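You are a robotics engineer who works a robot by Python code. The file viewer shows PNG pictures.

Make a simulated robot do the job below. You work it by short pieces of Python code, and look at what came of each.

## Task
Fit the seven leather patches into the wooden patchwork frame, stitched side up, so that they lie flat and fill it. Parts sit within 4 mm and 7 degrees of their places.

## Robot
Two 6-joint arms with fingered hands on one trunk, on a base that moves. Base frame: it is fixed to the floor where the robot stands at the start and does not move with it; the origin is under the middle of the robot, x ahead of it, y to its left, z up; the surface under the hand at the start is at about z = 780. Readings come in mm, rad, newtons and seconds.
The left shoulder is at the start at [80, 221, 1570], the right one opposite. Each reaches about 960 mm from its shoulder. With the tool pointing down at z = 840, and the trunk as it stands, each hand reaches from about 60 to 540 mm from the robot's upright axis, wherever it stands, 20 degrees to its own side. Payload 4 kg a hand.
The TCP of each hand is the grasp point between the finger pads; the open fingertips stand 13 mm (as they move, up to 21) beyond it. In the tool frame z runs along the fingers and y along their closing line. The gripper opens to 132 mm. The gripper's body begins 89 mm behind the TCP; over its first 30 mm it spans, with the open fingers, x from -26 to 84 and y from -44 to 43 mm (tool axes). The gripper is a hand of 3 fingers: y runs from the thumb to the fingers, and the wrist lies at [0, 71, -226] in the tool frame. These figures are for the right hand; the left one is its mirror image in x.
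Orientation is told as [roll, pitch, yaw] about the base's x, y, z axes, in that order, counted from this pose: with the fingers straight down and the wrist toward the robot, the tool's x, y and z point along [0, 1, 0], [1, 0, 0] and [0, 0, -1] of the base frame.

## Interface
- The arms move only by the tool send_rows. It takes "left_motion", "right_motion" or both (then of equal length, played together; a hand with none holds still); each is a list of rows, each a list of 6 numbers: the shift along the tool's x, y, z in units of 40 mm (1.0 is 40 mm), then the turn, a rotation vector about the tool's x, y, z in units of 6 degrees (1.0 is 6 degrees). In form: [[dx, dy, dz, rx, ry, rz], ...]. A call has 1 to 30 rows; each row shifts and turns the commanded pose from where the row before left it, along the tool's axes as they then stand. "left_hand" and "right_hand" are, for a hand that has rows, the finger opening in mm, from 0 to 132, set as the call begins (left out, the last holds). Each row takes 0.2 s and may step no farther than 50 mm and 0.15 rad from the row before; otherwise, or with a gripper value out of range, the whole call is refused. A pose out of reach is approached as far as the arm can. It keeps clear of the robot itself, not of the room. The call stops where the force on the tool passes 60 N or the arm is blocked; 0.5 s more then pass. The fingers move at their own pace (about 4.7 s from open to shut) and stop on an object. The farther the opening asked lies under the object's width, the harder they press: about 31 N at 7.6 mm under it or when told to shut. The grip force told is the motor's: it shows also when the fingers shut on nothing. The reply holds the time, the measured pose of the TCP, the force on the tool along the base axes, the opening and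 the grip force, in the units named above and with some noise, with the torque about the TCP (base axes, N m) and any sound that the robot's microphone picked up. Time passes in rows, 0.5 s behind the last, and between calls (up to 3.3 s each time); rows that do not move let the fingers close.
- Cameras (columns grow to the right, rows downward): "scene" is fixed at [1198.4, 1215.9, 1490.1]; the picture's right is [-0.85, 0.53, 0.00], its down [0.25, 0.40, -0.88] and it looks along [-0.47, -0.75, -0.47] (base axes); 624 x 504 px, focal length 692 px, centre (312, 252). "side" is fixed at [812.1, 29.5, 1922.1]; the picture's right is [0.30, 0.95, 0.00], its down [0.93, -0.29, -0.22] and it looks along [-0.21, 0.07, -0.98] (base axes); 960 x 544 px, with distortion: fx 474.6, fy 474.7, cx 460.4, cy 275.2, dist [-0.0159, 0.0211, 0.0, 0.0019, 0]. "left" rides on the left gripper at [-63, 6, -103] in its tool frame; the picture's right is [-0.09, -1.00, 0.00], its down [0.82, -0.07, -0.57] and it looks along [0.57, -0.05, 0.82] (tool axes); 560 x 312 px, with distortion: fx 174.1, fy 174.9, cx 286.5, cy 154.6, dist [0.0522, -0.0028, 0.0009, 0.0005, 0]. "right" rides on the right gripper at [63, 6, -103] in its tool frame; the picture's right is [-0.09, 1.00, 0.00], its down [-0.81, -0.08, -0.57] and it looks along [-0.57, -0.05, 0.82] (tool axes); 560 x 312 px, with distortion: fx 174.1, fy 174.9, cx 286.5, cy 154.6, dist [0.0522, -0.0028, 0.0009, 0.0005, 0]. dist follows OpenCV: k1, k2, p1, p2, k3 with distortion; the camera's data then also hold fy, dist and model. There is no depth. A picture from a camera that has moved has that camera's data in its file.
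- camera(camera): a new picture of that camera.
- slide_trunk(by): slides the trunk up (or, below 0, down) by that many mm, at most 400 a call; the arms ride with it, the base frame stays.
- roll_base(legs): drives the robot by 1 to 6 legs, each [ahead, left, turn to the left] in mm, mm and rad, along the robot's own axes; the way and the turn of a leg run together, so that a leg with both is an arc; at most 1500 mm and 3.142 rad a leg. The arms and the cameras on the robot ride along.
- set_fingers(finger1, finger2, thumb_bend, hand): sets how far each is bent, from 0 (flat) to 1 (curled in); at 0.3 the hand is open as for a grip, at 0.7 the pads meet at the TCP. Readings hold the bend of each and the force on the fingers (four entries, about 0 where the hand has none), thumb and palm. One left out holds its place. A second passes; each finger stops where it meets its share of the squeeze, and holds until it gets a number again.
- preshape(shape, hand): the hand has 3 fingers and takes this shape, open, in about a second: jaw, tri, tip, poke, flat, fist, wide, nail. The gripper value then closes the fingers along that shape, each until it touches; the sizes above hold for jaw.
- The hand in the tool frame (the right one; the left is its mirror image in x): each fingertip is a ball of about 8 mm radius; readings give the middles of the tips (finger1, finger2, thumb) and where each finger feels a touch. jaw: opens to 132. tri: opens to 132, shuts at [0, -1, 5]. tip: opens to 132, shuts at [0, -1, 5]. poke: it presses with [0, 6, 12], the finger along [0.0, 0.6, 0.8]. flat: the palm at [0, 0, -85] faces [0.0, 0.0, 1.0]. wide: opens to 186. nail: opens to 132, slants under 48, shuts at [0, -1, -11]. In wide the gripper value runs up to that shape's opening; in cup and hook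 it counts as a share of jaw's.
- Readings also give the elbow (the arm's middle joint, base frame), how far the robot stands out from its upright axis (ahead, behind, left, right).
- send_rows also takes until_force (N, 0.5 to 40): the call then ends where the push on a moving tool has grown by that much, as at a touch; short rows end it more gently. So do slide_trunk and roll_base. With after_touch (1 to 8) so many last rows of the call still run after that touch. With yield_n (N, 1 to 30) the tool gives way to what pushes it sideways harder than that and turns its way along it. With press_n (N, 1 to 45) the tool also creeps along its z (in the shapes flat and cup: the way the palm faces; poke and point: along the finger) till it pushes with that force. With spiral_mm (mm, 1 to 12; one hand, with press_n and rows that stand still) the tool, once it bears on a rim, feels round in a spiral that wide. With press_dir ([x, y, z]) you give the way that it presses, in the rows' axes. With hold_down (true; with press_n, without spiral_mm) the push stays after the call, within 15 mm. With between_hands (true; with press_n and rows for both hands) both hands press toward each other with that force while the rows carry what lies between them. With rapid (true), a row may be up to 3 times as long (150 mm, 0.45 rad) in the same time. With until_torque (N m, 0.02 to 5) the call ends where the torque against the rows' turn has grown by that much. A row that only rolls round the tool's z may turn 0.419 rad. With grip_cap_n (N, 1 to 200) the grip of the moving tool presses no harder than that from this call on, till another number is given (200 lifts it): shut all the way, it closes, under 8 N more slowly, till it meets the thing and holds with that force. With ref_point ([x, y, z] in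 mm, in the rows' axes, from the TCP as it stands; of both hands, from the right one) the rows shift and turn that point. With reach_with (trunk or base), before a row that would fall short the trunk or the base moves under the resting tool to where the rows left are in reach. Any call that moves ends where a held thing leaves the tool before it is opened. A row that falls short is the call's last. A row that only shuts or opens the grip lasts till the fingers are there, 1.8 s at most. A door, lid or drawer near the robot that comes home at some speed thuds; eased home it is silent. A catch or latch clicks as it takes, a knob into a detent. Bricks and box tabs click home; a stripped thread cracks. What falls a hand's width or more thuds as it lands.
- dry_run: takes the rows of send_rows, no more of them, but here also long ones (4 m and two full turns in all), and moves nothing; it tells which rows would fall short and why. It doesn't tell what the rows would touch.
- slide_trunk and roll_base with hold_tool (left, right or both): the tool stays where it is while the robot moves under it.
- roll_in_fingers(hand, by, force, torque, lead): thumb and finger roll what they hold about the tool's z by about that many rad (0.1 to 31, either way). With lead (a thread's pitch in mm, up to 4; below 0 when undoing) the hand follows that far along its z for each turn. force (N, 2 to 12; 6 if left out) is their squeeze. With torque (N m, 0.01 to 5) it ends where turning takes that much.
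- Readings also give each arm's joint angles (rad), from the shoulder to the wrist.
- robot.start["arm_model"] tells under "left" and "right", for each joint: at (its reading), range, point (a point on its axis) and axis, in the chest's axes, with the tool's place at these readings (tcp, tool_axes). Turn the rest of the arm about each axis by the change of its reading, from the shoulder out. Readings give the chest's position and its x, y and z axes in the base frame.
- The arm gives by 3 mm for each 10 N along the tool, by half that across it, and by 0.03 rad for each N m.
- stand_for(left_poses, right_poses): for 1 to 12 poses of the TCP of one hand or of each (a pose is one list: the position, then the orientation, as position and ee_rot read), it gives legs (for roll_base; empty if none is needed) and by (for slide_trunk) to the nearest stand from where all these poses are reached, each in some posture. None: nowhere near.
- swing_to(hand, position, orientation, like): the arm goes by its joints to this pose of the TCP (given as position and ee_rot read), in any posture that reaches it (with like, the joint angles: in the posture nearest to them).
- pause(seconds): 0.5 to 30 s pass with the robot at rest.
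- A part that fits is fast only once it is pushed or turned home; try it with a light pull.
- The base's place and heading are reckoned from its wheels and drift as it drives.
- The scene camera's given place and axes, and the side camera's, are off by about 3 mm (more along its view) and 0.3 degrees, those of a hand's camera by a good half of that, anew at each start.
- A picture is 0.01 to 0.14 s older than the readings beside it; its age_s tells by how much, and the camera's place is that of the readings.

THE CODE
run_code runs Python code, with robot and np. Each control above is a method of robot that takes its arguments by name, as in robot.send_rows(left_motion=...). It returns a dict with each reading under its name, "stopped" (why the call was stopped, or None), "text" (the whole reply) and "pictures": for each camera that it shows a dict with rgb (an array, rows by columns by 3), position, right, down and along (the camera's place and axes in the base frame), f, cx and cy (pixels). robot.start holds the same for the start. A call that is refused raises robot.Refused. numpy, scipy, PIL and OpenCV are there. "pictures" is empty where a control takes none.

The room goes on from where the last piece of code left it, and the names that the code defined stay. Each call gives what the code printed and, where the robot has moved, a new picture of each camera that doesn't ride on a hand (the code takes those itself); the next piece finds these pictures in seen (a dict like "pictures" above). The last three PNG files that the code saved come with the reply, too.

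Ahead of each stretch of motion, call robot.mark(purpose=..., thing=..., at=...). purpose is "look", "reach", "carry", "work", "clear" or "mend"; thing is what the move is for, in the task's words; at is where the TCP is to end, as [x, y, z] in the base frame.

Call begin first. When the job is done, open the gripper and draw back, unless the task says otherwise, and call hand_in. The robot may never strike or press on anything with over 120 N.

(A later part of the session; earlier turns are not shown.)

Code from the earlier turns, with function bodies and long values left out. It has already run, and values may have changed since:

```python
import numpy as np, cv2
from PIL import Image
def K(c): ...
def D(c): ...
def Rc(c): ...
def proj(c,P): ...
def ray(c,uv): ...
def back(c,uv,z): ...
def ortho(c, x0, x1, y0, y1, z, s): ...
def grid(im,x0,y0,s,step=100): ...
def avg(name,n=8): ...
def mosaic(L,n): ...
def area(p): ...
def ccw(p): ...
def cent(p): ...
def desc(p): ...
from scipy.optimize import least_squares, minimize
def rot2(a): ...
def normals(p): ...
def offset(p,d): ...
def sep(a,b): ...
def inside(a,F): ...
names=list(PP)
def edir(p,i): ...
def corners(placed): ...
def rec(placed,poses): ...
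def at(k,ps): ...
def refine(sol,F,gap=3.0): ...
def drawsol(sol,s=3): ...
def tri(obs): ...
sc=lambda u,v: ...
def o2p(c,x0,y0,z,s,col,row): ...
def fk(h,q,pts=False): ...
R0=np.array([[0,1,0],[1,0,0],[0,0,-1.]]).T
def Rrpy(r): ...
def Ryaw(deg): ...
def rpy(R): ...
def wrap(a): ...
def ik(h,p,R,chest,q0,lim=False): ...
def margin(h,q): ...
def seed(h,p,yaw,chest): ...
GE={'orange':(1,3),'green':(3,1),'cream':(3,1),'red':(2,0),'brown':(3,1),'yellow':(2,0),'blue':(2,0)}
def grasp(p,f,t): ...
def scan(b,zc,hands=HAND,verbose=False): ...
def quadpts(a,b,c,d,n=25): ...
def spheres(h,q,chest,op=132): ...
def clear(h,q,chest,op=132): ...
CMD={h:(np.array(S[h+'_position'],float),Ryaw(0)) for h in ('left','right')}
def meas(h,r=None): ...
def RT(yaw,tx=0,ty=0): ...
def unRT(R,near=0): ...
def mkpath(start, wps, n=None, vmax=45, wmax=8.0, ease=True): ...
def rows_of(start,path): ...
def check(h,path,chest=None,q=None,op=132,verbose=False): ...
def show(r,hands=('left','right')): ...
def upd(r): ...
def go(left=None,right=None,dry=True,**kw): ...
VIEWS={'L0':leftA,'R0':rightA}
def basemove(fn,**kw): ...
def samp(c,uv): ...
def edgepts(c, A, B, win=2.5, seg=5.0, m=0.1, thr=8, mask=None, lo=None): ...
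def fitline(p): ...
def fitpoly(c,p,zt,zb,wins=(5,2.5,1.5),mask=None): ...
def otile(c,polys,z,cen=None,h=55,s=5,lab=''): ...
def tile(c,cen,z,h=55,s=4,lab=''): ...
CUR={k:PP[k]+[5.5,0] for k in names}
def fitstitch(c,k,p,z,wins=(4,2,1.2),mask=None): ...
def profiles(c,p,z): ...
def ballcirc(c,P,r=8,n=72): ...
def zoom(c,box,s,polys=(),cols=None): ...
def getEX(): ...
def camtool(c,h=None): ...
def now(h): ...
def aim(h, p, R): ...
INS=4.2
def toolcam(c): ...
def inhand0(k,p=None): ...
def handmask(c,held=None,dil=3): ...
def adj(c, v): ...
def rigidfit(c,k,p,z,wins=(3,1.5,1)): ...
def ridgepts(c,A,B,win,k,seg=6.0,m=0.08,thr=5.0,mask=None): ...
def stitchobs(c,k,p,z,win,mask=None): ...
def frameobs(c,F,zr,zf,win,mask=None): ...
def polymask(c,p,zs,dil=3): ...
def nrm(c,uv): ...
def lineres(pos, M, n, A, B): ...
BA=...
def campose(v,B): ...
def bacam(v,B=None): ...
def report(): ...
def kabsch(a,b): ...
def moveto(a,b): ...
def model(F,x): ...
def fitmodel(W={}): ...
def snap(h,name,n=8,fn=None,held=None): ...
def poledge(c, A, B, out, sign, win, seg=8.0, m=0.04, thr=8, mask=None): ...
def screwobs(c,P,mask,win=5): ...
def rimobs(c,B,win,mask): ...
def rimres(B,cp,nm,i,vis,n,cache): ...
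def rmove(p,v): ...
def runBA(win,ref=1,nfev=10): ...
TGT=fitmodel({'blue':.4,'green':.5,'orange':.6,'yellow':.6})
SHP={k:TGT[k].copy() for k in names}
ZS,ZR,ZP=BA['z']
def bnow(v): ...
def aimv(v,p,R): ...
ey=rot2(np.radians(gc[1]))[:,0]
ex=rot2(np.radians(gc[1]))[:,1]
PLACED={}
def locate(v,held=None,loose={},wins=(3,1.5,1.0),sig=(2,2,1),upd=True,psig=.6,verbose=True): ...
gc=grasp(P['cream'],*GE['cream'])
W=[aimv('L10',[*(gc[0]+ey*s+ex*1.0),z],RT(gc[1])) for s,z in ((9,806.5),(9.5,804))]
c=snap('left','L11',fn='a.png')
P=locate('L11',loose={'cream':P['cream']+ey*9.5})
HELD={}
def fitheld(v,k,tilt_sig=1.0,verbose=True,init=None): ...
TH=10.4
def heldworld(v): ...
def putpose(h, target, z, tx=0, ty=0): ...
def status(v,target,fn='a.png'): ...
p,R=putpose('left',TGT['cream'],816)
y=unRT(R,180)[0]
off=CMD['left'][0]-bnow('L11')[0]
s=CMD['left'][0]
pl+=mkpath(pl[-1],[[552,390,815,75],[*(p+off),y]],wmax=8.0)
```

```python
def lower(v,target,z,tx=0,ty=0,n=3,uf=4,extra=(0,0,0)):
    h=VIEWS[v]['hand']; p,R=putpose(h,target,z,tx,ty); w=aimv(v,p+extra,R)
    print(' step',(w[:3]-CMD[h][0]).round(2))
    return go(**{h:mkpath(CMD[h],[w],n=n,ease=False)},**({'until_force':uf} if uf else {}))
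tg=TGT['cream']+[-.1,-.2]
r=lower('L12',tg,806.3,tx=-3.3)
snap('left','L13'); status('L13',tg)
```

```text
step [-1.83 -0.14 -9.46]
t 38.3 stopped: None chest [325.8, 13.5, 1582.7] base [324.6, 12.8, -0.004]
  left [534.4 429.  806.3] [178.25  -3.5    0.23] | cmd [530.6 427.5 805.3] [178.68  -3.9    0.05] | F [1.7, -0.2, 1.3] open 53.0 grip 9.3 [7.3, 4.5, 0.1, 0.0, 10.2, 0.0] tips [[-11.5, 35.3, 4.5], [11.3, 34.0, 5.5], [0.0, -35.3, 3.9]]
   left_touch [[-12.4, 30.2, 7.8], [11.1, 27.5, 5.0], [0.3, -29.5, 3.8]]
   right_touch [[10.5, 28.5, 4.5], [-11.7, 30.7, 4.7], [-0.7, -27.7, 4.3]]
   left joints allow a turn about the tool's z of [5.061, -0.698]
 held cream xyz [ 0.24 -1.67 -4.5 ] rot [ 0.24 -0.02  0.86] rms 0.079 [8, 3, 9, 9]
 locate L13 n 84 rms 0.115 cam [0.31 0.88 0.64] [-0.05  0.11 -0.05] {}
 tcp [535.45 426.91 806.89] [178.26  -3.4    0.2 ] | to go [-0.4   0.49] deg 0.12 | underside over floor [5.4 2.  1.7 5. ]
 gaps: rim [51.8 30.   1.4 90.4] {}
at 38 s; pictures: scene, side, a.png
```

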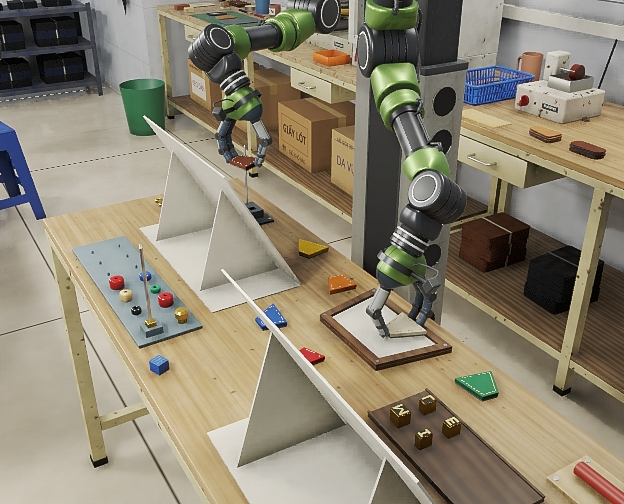

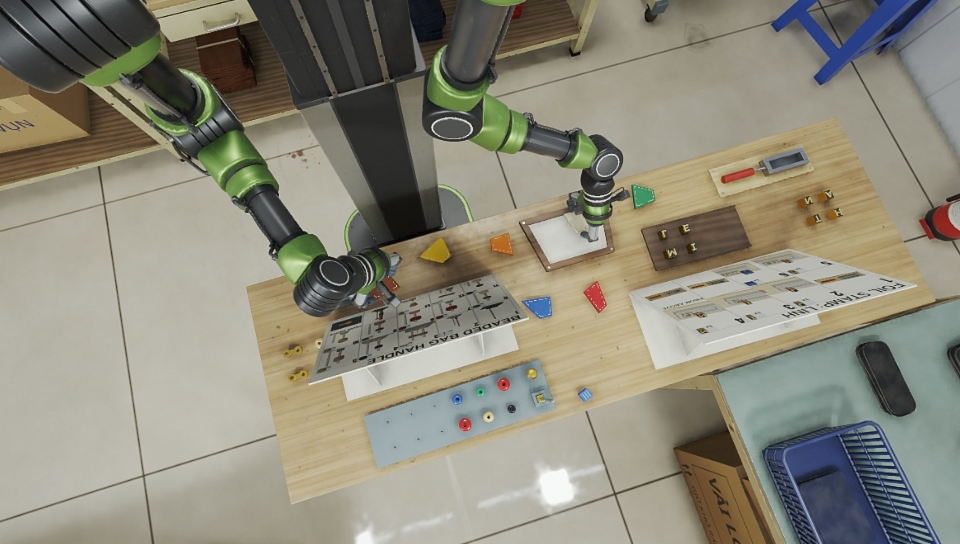

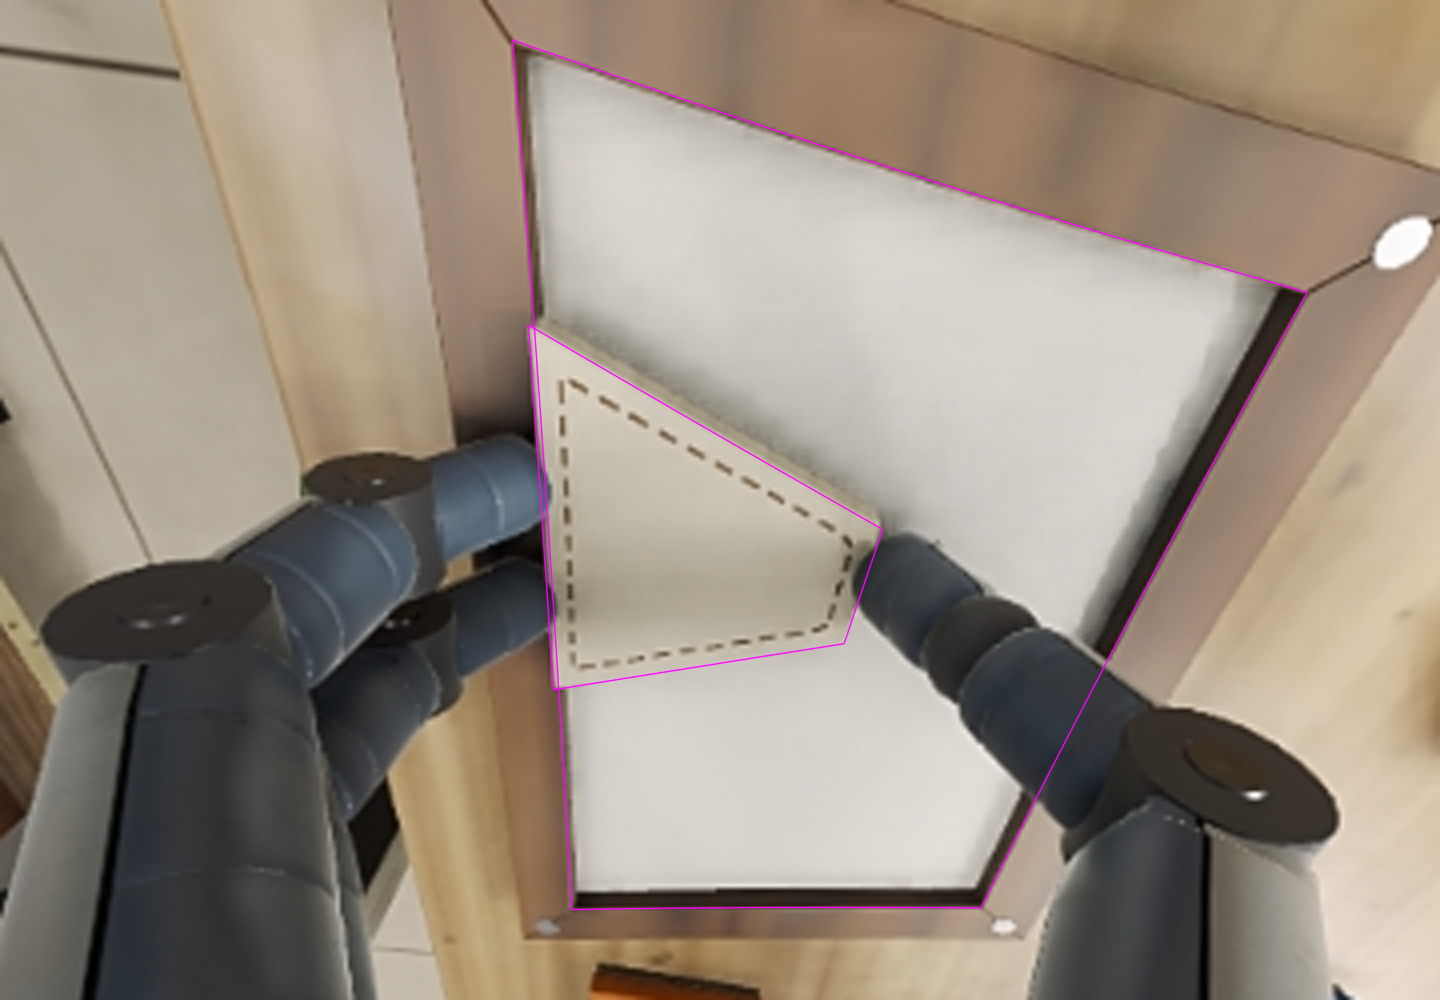

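```python
robot.mark(purpose='clear',thing='cream leather patch',at=[535,427,812])
def release(h,op,up=0,n=2):
    p,R=CMD[h]; return go(**{h:[(p,R)]*n+([(p+[0,0,up],R)] if up else []),h+'_hand':op})
def after(v,k,guess,fn='a.png'):
    P=locate(v,loose={k:guess}); PLACED[k]=P[k]; showplaced()
    c=bacam(v); dn=lambda P:proj(c,np.vstack([np.linspace(P[i],P[(i+1)%4],12) for i in range(4)]))
    polys=[dn(np.c_[BA['F'],np.full(4,ZR)])]+[dn(np.c_[q,np.full(4,ZP)]) for q in PLACED.values()]
    flat(v,k)
    if fn: Image.fromarray(zoom(c,(110,0,470,250),4,polys)).save(fn)
def showplaced():
    for k,p in PLACED.items():
        print('  ',k,'off',(p.mean(0)-TGT[k].mean(0)).round(2),'deg',np.degrees(kabsch(TGT[k],p)[0]).round(2),'rim',[round(float(a),1) for a in inside(p,BA['F']) if a<8],{o:round(float(sep(p,q)),1) for o,q in PLACED.items() if o!=k and sep(p,q)<8})
def flat(v,k):
    c=bacam(v); M=Rc(c); p=PLACED[k]; c0=cent(p); q0=offset(p,-INS)-c0; x=np.r_[c0,ZP,0,0,0]
    tf=lambda x,p:np.c_[p,np.zeros(4)]@cv2.Rodrigues(x[3:])[0].T+x[:3]
    for win in (3,1.2):
        Q=tf(x,q0); E=[ridgepts(c,Q[i],Q[(i+1)%4],win,k,seg=5,thr=5 if k in('cream','yellow') else 9,mask=VIEWS[v]['mask']) for i in range(4)]
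        N=[nrm(c,e) if len(e) else np.zeros((0,3)) for e in E]
        def res(x):
            Q=tf(x,q0); r=np.concatenate([lineres(c['position'],M,N[i],Q[i],Q[(i+1)%4]) for i in range(4)])/.15
            return np.r_[r/(1+(r/1.5)**2)**.25,np.degrees(x[3:5])/5,(x[2]-ZP)/5]
        o=least_squares(res,x,x_scale='jac'); x=o.x
    print('   flat?',k,'dz %.2f'%(x[2]-ZP),'tilt',np.degrees(x[3:5]).round(1),'corners',(tf(x,p-c0)[:,2]-ZP).round(1),[len(e) for e in E])
r=release('left',63)
snap('left','L14'); after('L14','cream',TGT['cream'])
```

```text
t 40.7 stopped: None chest [326.3, 13.6, 1582.7] base [324.6, 12.8, -0.004]
  left [533.7 427.3 806.3] [178.25  -3.44   0.17] | cmd [530.6 427.5 805.3] [178.68  -3.9    0.05] | F [-0.8, -0.4, 3.8] open 62.8 grip 0.1 [1.3, 1.6, 0.0, 0.1, 0.0, 0.0] tips [[-11.6, 40.5, 4.8], [11.9, 39.8, 4.7], [0.0, -39.9, 4.0]]
   left_mean force [0.24, -0.14, 1.43]
   left_touch [[-12.4, 41.1, 14.5], [9.6, 40.9, 14.5], None]
   right_mean force [0.11, -0.06, -0.27]
   right_touch [[10.2, 28.2, 5.0], [-11.7, 30.2, 4.8], [0.1, -28.2, 3.7]]
   left joints allow a turn about the tool's z of [5.061, -0.698]
 locate L14 n 114 rms 0.137 cam [-0.68  0.9   1.31] [-0.01  0.09  0.05] {'cream': [-0.35, 0.31, -0.38]}
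   cream off [-0.35  0.31] deg -0.38 rim [0.6] {}
   flat? cream dz -0.00 tilt [0.3 0.8] corners [ 0.2 -0.6 -0.5  0.5] [8, 3, 9, 9]
at 41 s; pictures: scene, side, a.png
```

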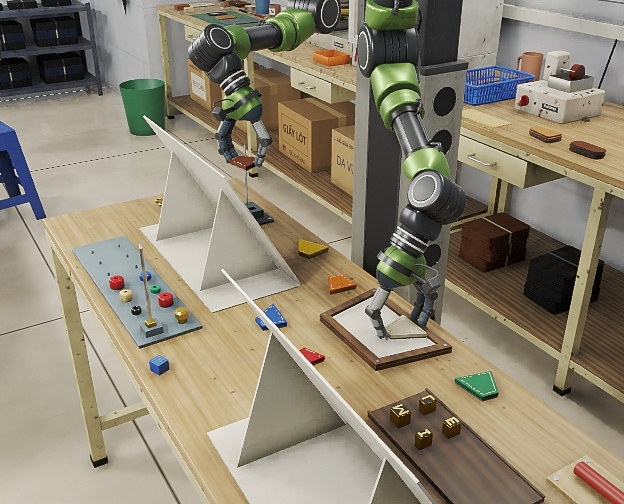

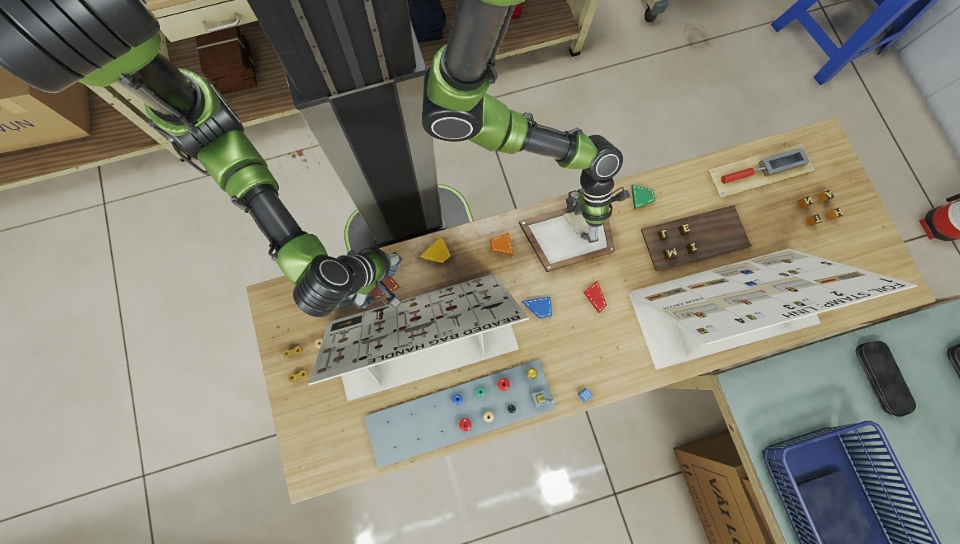

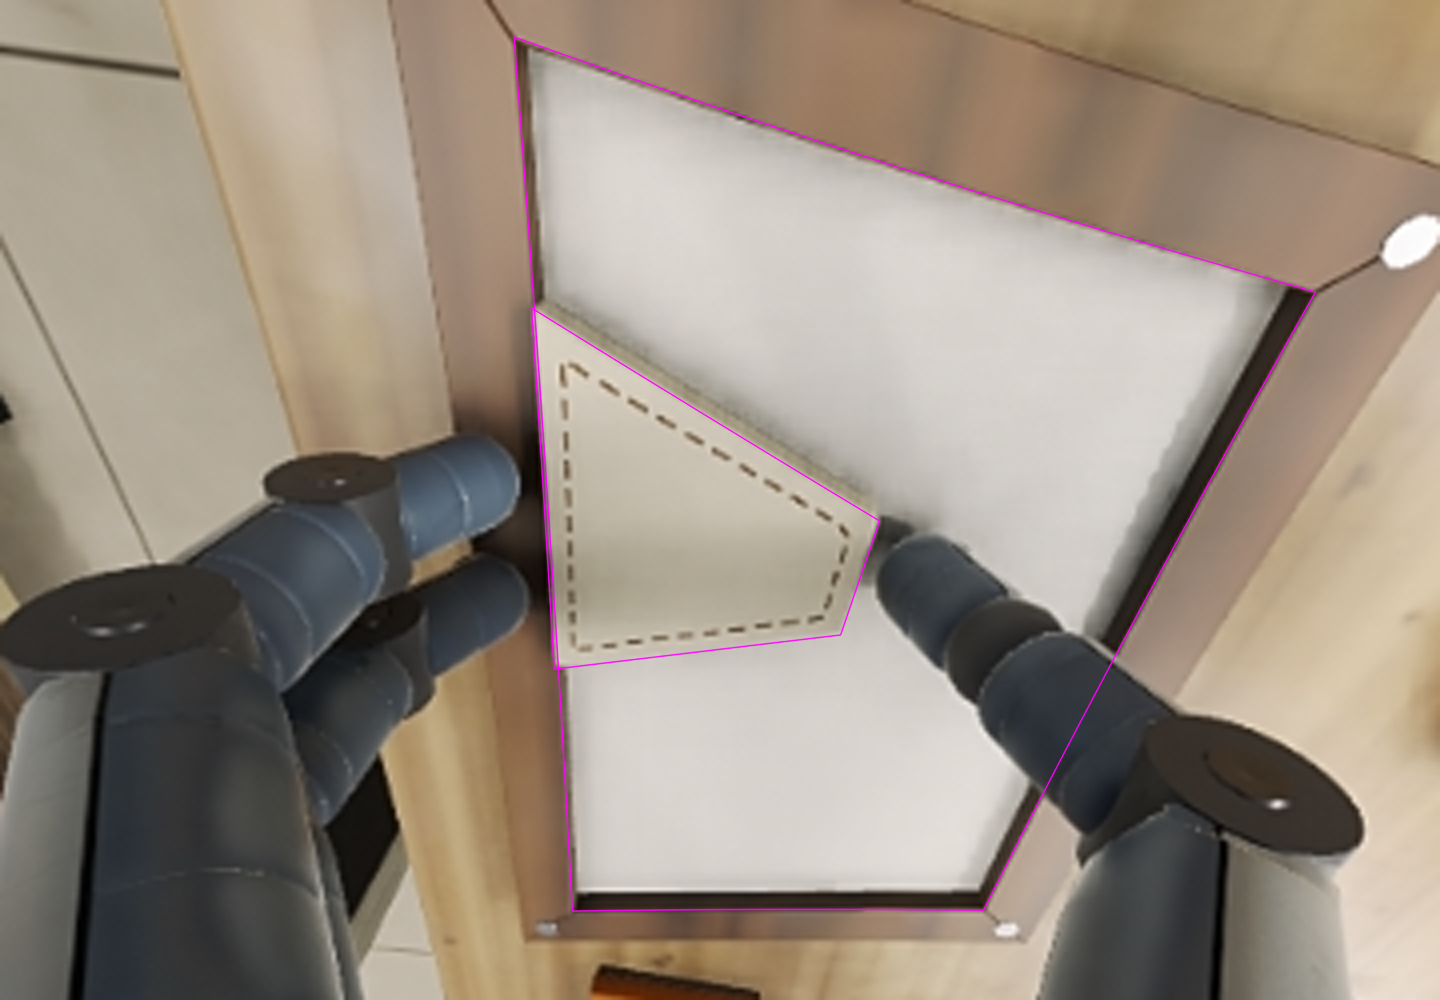

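```python
for k in names:
    if k not in ('cream','brown'): CUR[k]=moveto(SHP[k],BA['P'][k])
SOFF={'blue':-8}
def gpose(k,p=None):
    g=grasp(CUR[k] if p is None else p,*GE[k]); return g[0]+rot2(np.radians(g[1]))[:,1]*SOFF.get(k,0),g[1],g[2]
g=gpose('blue'); gt=gpose('blue',TGT['blue']); print(g,gt)
for sx in (-12,12):
    for o in (0,5):
        f=gt[0]+rot2(np.radians(gt[1]))@[gt[2]/2+6.5+o,sx]; print(f.round(1),-inside(f[None],PLACED['cream']).min().round(1))
off=np.array([-2,0,-1.])
s=CMD['left'][0]
robot.mark(purpose='reach',thing='blue leather patch',at=[*g[0],796])
pl=mkpath(CMD['left'],[[s[0],s[1],s[2]+14,178.6,-3.3]],n=1)
pl+=mkpath(pl[-1],[[590,385,835,176],[*(np.r_[g[0],820]+off),g[1]]])
q=check('left',pl,op=62,verbose=True); check('left',[(np.r_[g[0],796],RT(g[1]))],q=q,op=62)
r=go(left=pl)
snap('left','L15',fn='a.png')
c=bacam('L15'); p=rigidfit(c,'blue',CUR['blue'],ZS); print(desc(fitstitch(c,'blue',p,ZS,wins=(1.5,1))),gpose('blue',p),bnow('L15')[0])
```

```text
(array([710.78170208, 275.30754346]), np.float64(171.48782964445036), np.float64(48.10589089255484)) (array([591.3558572 , 461.50039204]), np.float64(174.7557613245912), np.float64(48.10589089255495))
[562.  476.2] 34.0
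[557.  476.7] 32.2
[559.8 452.3] 11.7
[554.9 452.8] 9.9
0 [531. 428. 819.] [ 1.23 -0.34  0.    1.51  0.7  -1.06  1.57] (151, 'stamps') 0.0
1 [546. 417. 825.] [ 1.16 -0.36  0.    1.54  0.72 -1.04  1.61] (153, 'sign2') 0.0
2 [578. 394. 834.] [ 1.01 -0.39  0.    1.58  0.75 -0.96  1.7 ] (141, 'sign2') 0.0
3 [609. 370. 835.] [ 0.81 -0.39  0.    1.58  0.72 -0.86  1.85] (139, 'sign2') 0.0
4 [639. 344. 834.] [ 0.62 -0.37  0.    1.56  0.67 -0.76  2.02] (117, 'sign1') 0.0
5 [668. 317. 831.] [ 0.45 -0.34  0.    1.53  0.59 -0.67  2.2 ] (86, 'sign1') 0.1
6 [696. 289. 824.] [ 0.29 -0.29  0.    1.47  0.5  -0.6   2.38] (58, 'sign1') 0.0
7 [709. 275. 819.] [ 0.22 -0.26  0.    1.43  0.45 -0.56  2.46] (47, 'sign1') 0.0
left n 8 margin (0.54, 6, 7) clear (47, 'sign1', 7) err 0.1 dq 0.19 q [ 0.22 -0.26  0.    1.43  0.45 -0.56  2.46]
left n 1 margin (0.6, 6, 0) clear (45, 'sign1', 0) err 0.0 dq 0.11 q [ 0.22 -0.22  0.    1.32  0.51 -0.5   2.4 ]
t 42.9 stopped: None chest [327.1, 13.4, 1582.0] base [324.6, 12.8, -0.004]
  left [709.  272.8 819.4] [171.31   0.29   0.06] | cmd [708.8 275.3 819. ] [171.49   0.     0.  ] | F [0.4, -0.2, 0.6] open 62.0 grip 0.1 [0.0, 0.0, 0.0, 0.2, 0.0, 0.0] tips [[-12.4, 38.3, 4.8], [11.6, 39.3, 4.3], [0.0, -39.9, 4.0]]
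   right_touch [[10.9, 28.3, 4.8], [-11.9, 30.3, 5.6], [0.1, -28.0, 4.1]]
   left joints allow a turn about the tool's z of [5.76, -0.175]
<122.6> 30.6 <99.2> 46.6 <84.2> 70.4 <53.9> 59.6  area 2400 dirs [ 85.3 166.  -98.2  27.9] (array([710.8540451 , 276.01888057]), np.float64(171.84629289382735), np.float64(48.10589089255484)) [710.96389122 273.77726696 819.21787411]
at 43 s; pictures: scene, side, a.png
```

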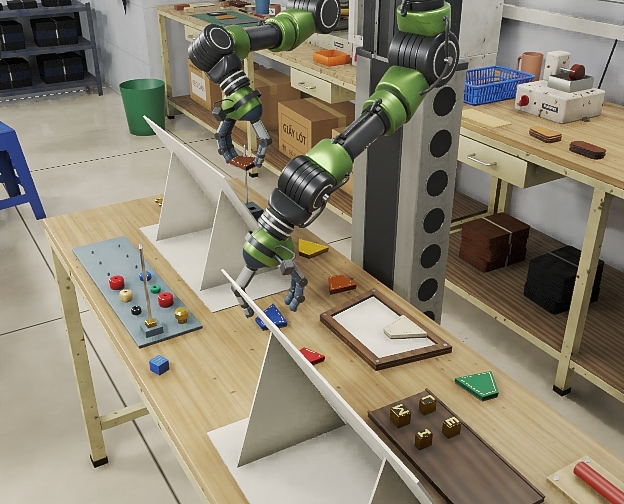

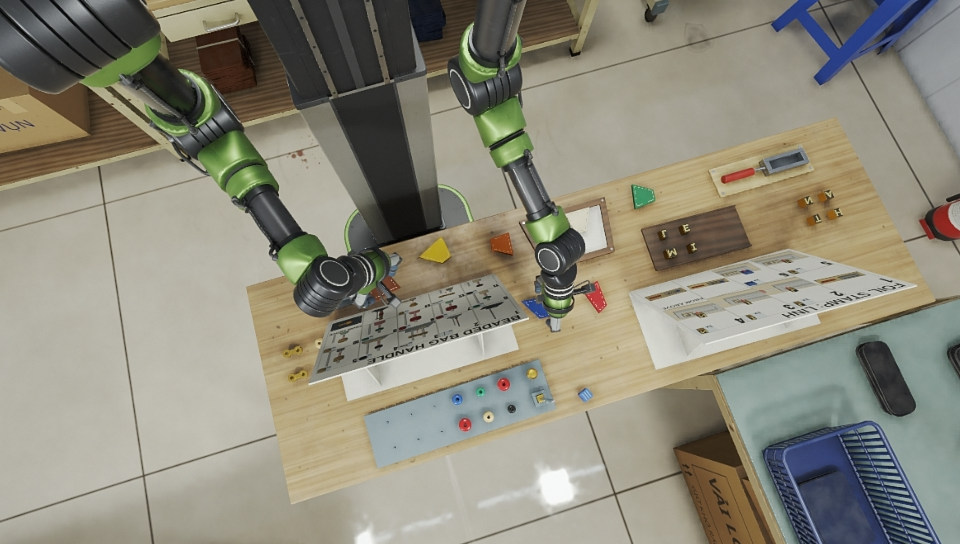

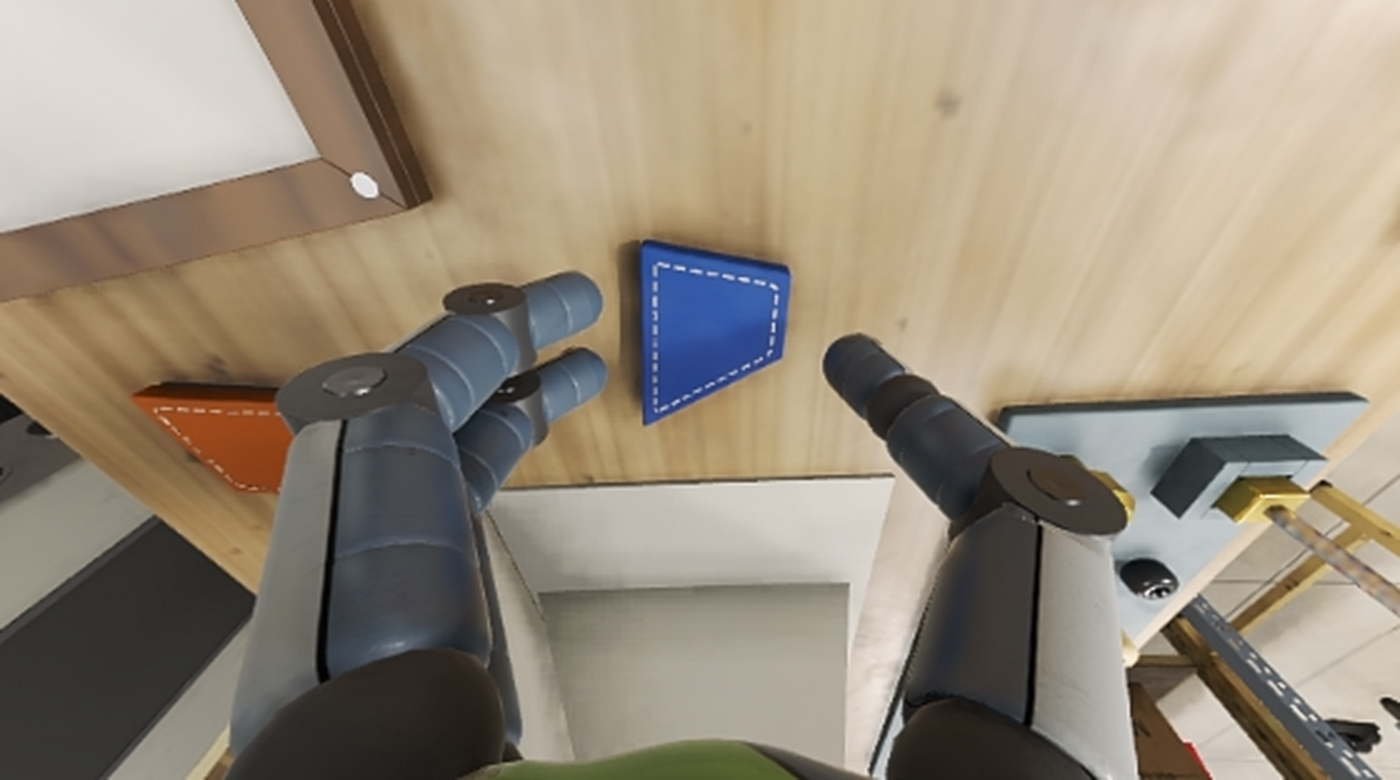

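```python
def pickfit(v,k,zsig=1.0):
    c=bacam(v); M=Rc(c); p=rigidfit(c,k,CUR[k],ZS,wins=(5,2,1.2)); x=np.array([0,0,0,ZS])
    for it in range(2):
        N=[nrm(c,e) if len(e) else np.zeros((0,3)) for e in stitchobs(c,k,rmove(p,x),x[3],1.3,c['mask'])]
        def res(x):
            Q=np.c_[offset(rmove(p,x),-INS),np.full(4,x[3])]; r=np.concatenate([lineres(c['position'],M,N[i],Q[i],Q[(i+1)%4]) for i in range(4)])/.4
            return np.r_[r/(1+r**2)**.25,(x[3]-ZS)/zsig]
        o=least_squares(res,x,x_scale='jac'); x=o.x
    p=rmove(p,x); g=gpose(k,p); print(' pickfit',k,g[0].round(1),round(g[1],1),'z',x[3].round(2),'rms',(np.sqrt(np.mean(o.fun[:-1]**2))*.4).round(3),[len(n) for n in N],'tcp',bnow(v)[0].round(1))
    return p,x[3]
def descend(v,k,depth=5.5,tx=-1,n=3):
    h=VIEWS[v]['hand']; p,z=pickfit(v,k); CUR[k]=p; g=gpose(k)
    w=aimv(v,[*g[0],z+depth],RT(g[1],tx)); return go(**{h:mkpath(CMD[h],[w],n=n)})
SOFF['blue']=-7
r=descend('L15','blue',5.8)
snap('left','L16'); p,z=pickfit('L16','blue')
```

```text
pickfit blue [710.7 274.8] 171.9 z 790.66 rms 0.109 [3, 5, 8, 7] tcp [711.  273.8 819.2]
t 44.0 stopped: None chest [327.1, 13.5, 1582.0] base [324.6, 12.8, -0.004]
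  left [709.1 274.3 797.2] [171.72  -0.8    0.23] | cmd [708.5 276.3 796.2] [172.15  -1.28  -0.09] | F [0.9, 1.0, -0.4] open 62.0 grip 0.0 [0.0, 0.0, 0.0, 0.0, 0.0, 0.0] tips [[-12.4, 38.3, 4.8], [11.6, 39.3, 4.3], [0.0, -39.9, 4.0]]
   right_touch [[11.0, 29.1, 5.0], [-12.6, 29.7, 5.0], [-0.5, -28.0, 4.5]]
   left joints allow a turn about the tool's z of [5.76, 0.0]
 pickfit blue [711.1 273.5] 171.8 z 791.52 rms 0.099 [3, 5, 8, 7] tcp [711.8 273.6 798.2]
at 44 s; pictures: scene, side
```

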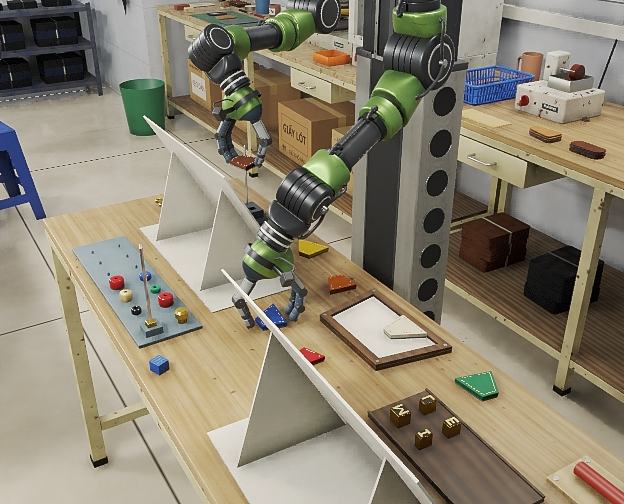

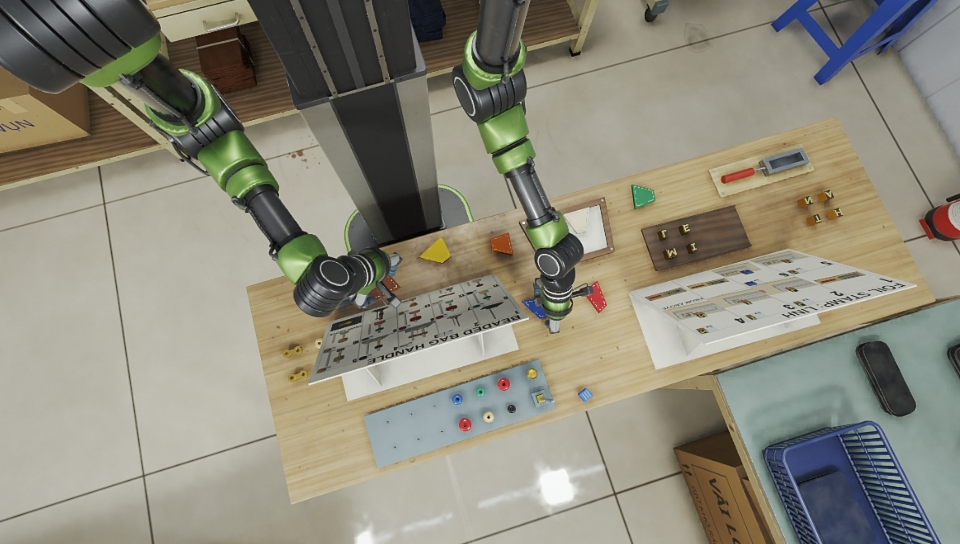

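```python
def close(h,op,dz=0,n=3,cap=10,dxy=(0,0)):
    p,R=CMD[h]; return go(**{h:[(p+[*dxy,dz],R)]*n,h+'_hand':op},grip_cap_n=cap)
r=close('left',36,-.7)
snap('left','L17'); H=fitheld('L17','blue',init=np.array([0,7,-6,0,0,0.]))
Image.fromarray(zoom(VIEWS['L17'],(200,60,380,200),5)).save('a.png')
```

```text
t 45.3 stopped: None chest [326.9, 13.5, 1582.0] base [324.6, 12.8, -0.004]
  left [710.  275.3 796.9] [171.66  -0.8    0.23] | cmd [708.5 276.3 795.5] [172.15  -1.28  -0.09] | F [-0.1, 0.6, 0.2] open 44.0 grip 9.2 [4.1, 4.5, 0.0, 0.1, 8.6, 0.0] tips [[-12.0, 29.8, 4.3], [12.2, 30.2, 4.8], [-0.2, -29.8, 4.0]]
   left_mean force [0.09, 0.29, 1.07]
   left_touch [[-11.1, 23.9, 6.9], [12.4, 24.2, 6.8], [-0.5, -24.4, 5.9]]
   right_mean force [-0.09, 0.13, -0.34]
   right_touch [[10.7, 29.3, 4.1], [-11.9, 29.7, 5.0], [0.7, -28.3, 3.4]]
   left joints allow a turn about the tool's z of [5.76, 0.0]
 held blue xyz [ 0.51  7.74 -6.68] rot [ 0.11  0.9  -0.24] rms 0.067 [4, 6, 10, 8]
at 45 s; pictures: scene, side, a.png
```

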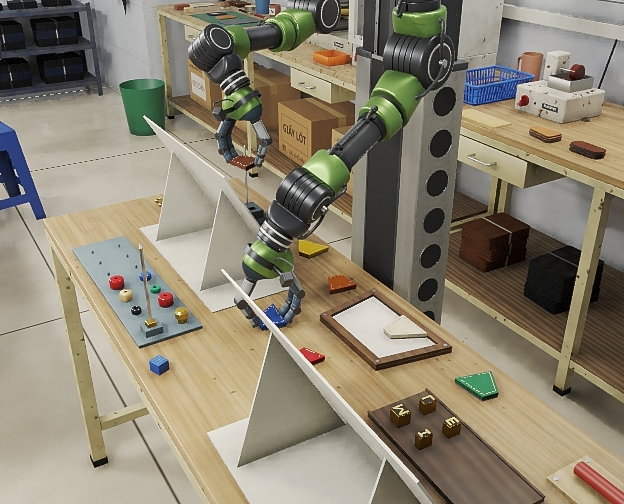

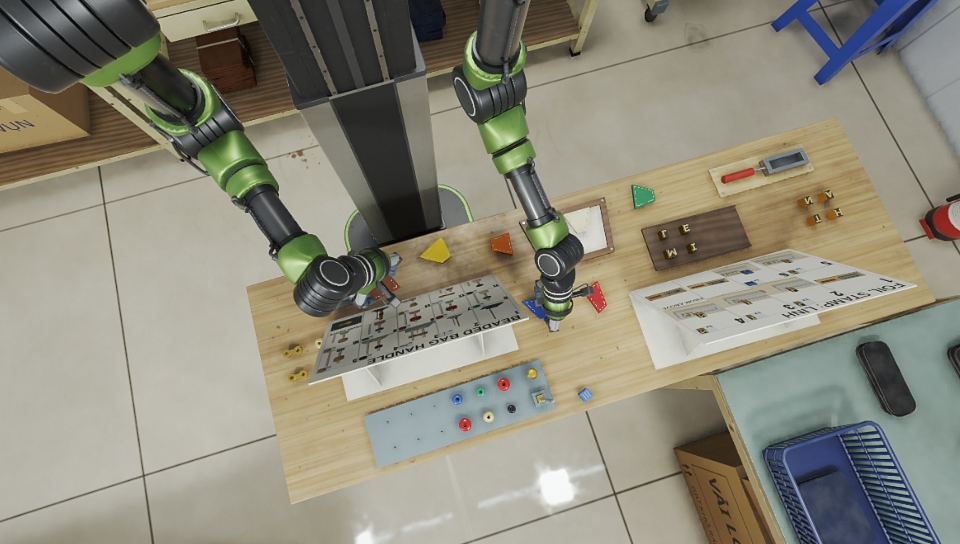

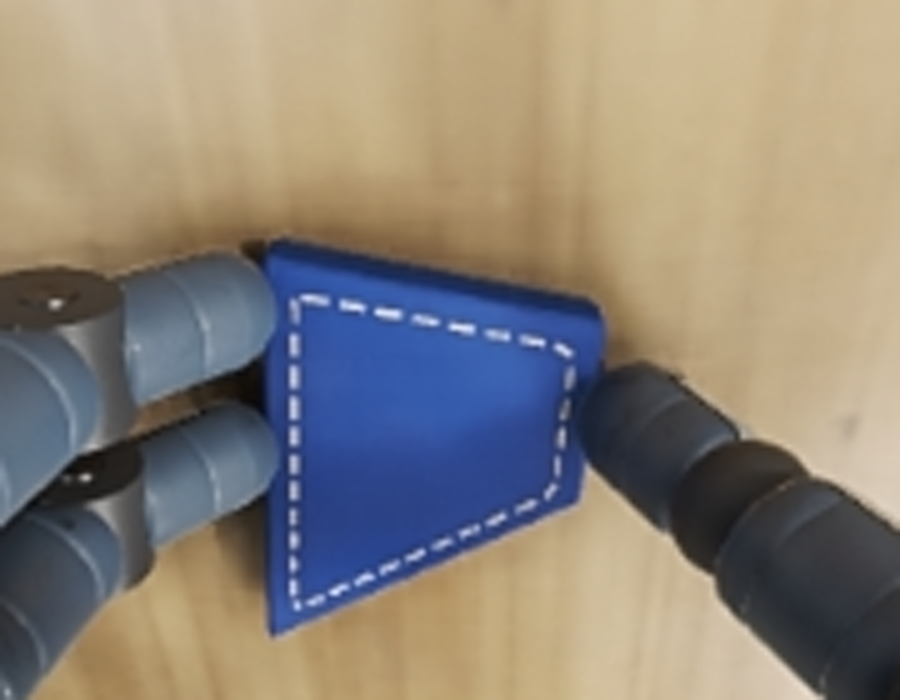

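```python
tg=TGT['blue']+[.15,.15]
def carry(v,target,z,via=(),near=None,tx=0,ty=0,lift=8,off=None,**kw):
    h=VIEWS[v]['hand']; p,R=putpose(h,target,z,tx,ty); s,Rs=CMD[h]
    y=unRT(R,near if near is not None else unRT(Rs)[0])
    off=CMD[h][0]-bnow(v)[0] if off is None else np.array(off)
    pl=[(s+[0,0,lift],Rs)]; pl+=mkpath(pl[-1],list(via)+[[*(p+off),*y]],**kw)
    check(h,pl,op=60); robot.mark(purpose='carry',thing=HELD[h]['k']+' leather patch',at=[float(p[0]),float(p[1]),808]); return pl
pl=carry('L17',tg,819,via=[[685,315,818,173]],off=[-2.8,.5,-1],tx=1.5,vmax=38)
r=go(left=pl)
snap('left','L18'); status('L18',tg)
```

```text
left n 8 margin (0.52, 6, 0) clear (45, 'sign1', 0) err 0.1 dq 0.20 q [ 1.14 -0.21  0.    1.38  0.8  -1.05  1.55]
t 47.5 stopped: None chest [326.8, 13.9, 1582.0] base [324.6, 12.8, -0.004]
  left [588.3 461.6 816.8] [174.64   2.06   0.11] | cmd [588.7 461.9 818. ] [174.99   1.5    0.  ] | F [0.2, 0.2, 0.1] open 44.0 grip 10.3 [4.0, 4.1, 0.1, 0.0, 7.6, 0.0] tips [[-12.0, 29.8, 4.3], [12.2, 30.2, 4.8], [-0.2, -29.8, 4.0]]
   left_touch [[-10.7, 23.8, 6.7], [12.7, 23.7, 7.0], [-0.6, -24.1, 7.6]]
   right_touch [[11.0, 29.3, 4.7], [-11.9, 29.8, 5.0], [0.1, -28.2, 3.5]]
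   left joints allow a turn about the tool's z of [5.061, -0.873]
 held blue xyz [ 0.25  7.89 -7.21] rot [-0.24  0.02 -0.4 ] rms 0.083 [4, 6, 10, 8]
 locate L18 n 99 rms 0.115 cam [ 0.56 -0.29 -0.29] [-0.07 -0.07  0.09] {'cream': [-0.02, 0.21, 0.15]}
 tcp [590.91 461.28 818.37] [174.52   2.1    0.26] | to go [0.32 0.32] deg 0.63 | underside over floor [13.2 13.1 11.4 11.4]
 gaps: rim [ 1.1  1.1 57.7 95.9] {'cream': 1.3}
at 47 s; pictures: scene, side, a.png
```

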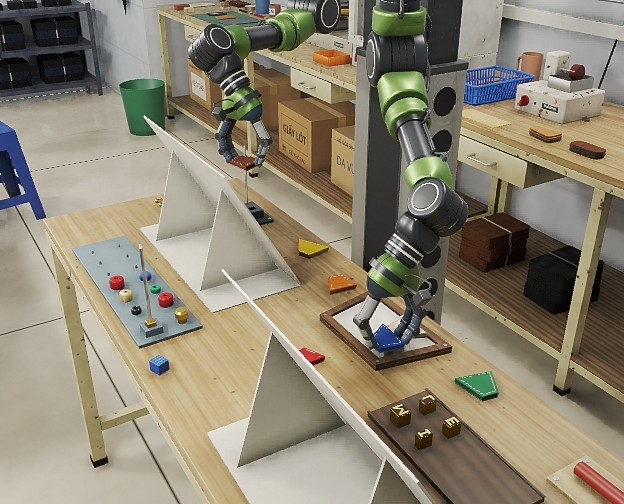

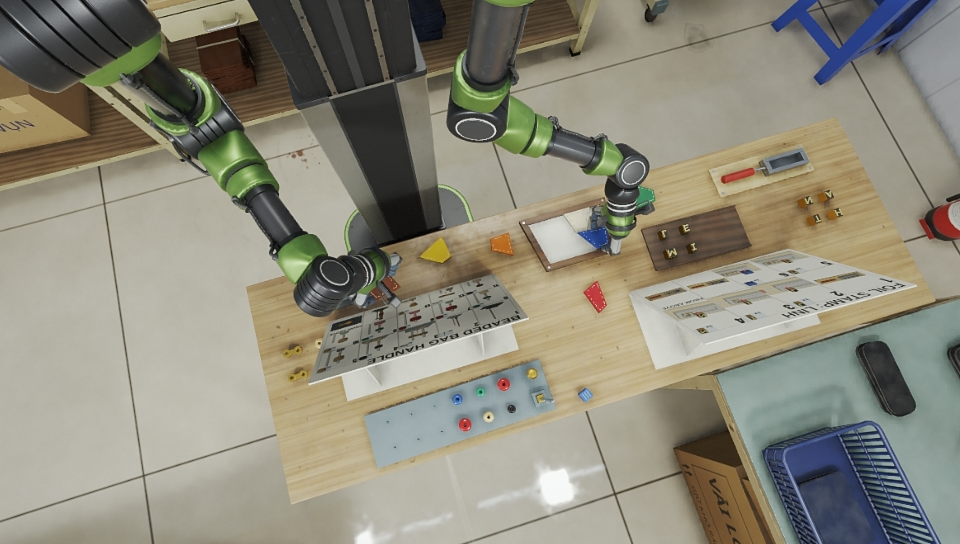

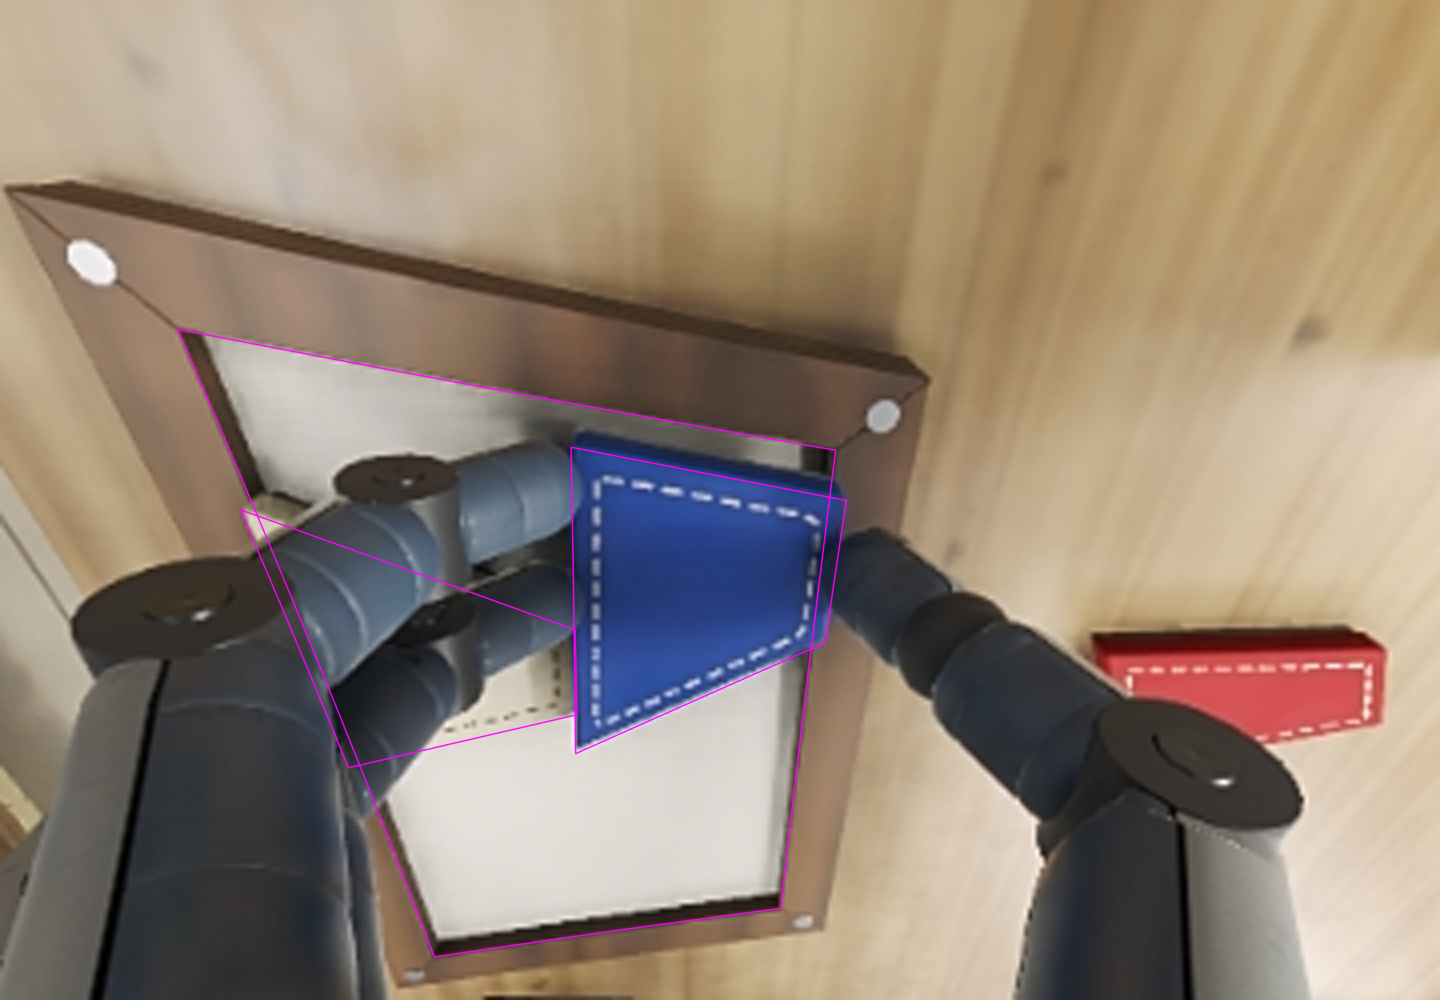

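```python
r=lower('L18',tg,807.3,tx=1.2)
snap('left','L19'); status('L19',tg)
```

```text
step [  0.45   0.24 -11.07]
t 48.7 stopped: None chest [326.5, 14.2, 1581.2] base [324.6, 12.8, -0.004]
  left [590.4 462.  806.9] [174.98   1.03  -0.29] | cmd [589.1 462.1 806.9] [175.62   0.6   -0.27] | F [-1.0, -1.5, 0.7] open 44.0 grip 5.1 [4.6, 4.6, 0.0, 0.0, 8.6, 0.0] tips [[-12.0, 29.8, 4.3], [12.2, 30.2, 4.8], [-0.2, -29.8, 4.0]]
   left_touch [[-11.8, 24.2, 6.9], [11.5, 25.2, 6.2], [0.8, -24.7, 7.1]]
   right_touch [[11.1, 29.8, 5.9], [-12.2, 29.3, 5.2], [-0.6, -27.8, 3.8]]
   left joints allow a turn about the tool's z of [5.061, -0.698]
 held blue xyz [ 0.55  7.99 -7.32] rot [-0.34  0.58 -0.28] rms 0.054 [4, 6, 10, 8]
 locate L19 n 89 rms 0.113 cam [-0.73  0.67  1.23] [-0.01 -0.08  0.06] {'cream': [-0.17, -0.04, -0.19]}
 tcp [592.33 461.31 808.03] [175.02   1.11  -0.25] | to go [-0.69  0.21] deg 0.01 | underside over floor [2.4 2.7 1.4 0.6]
 gaps: rim [ 0.3  1.  59.2 95.5] {'cream': 2.8}
at 49 s; pictures: scene, side, a.png
```

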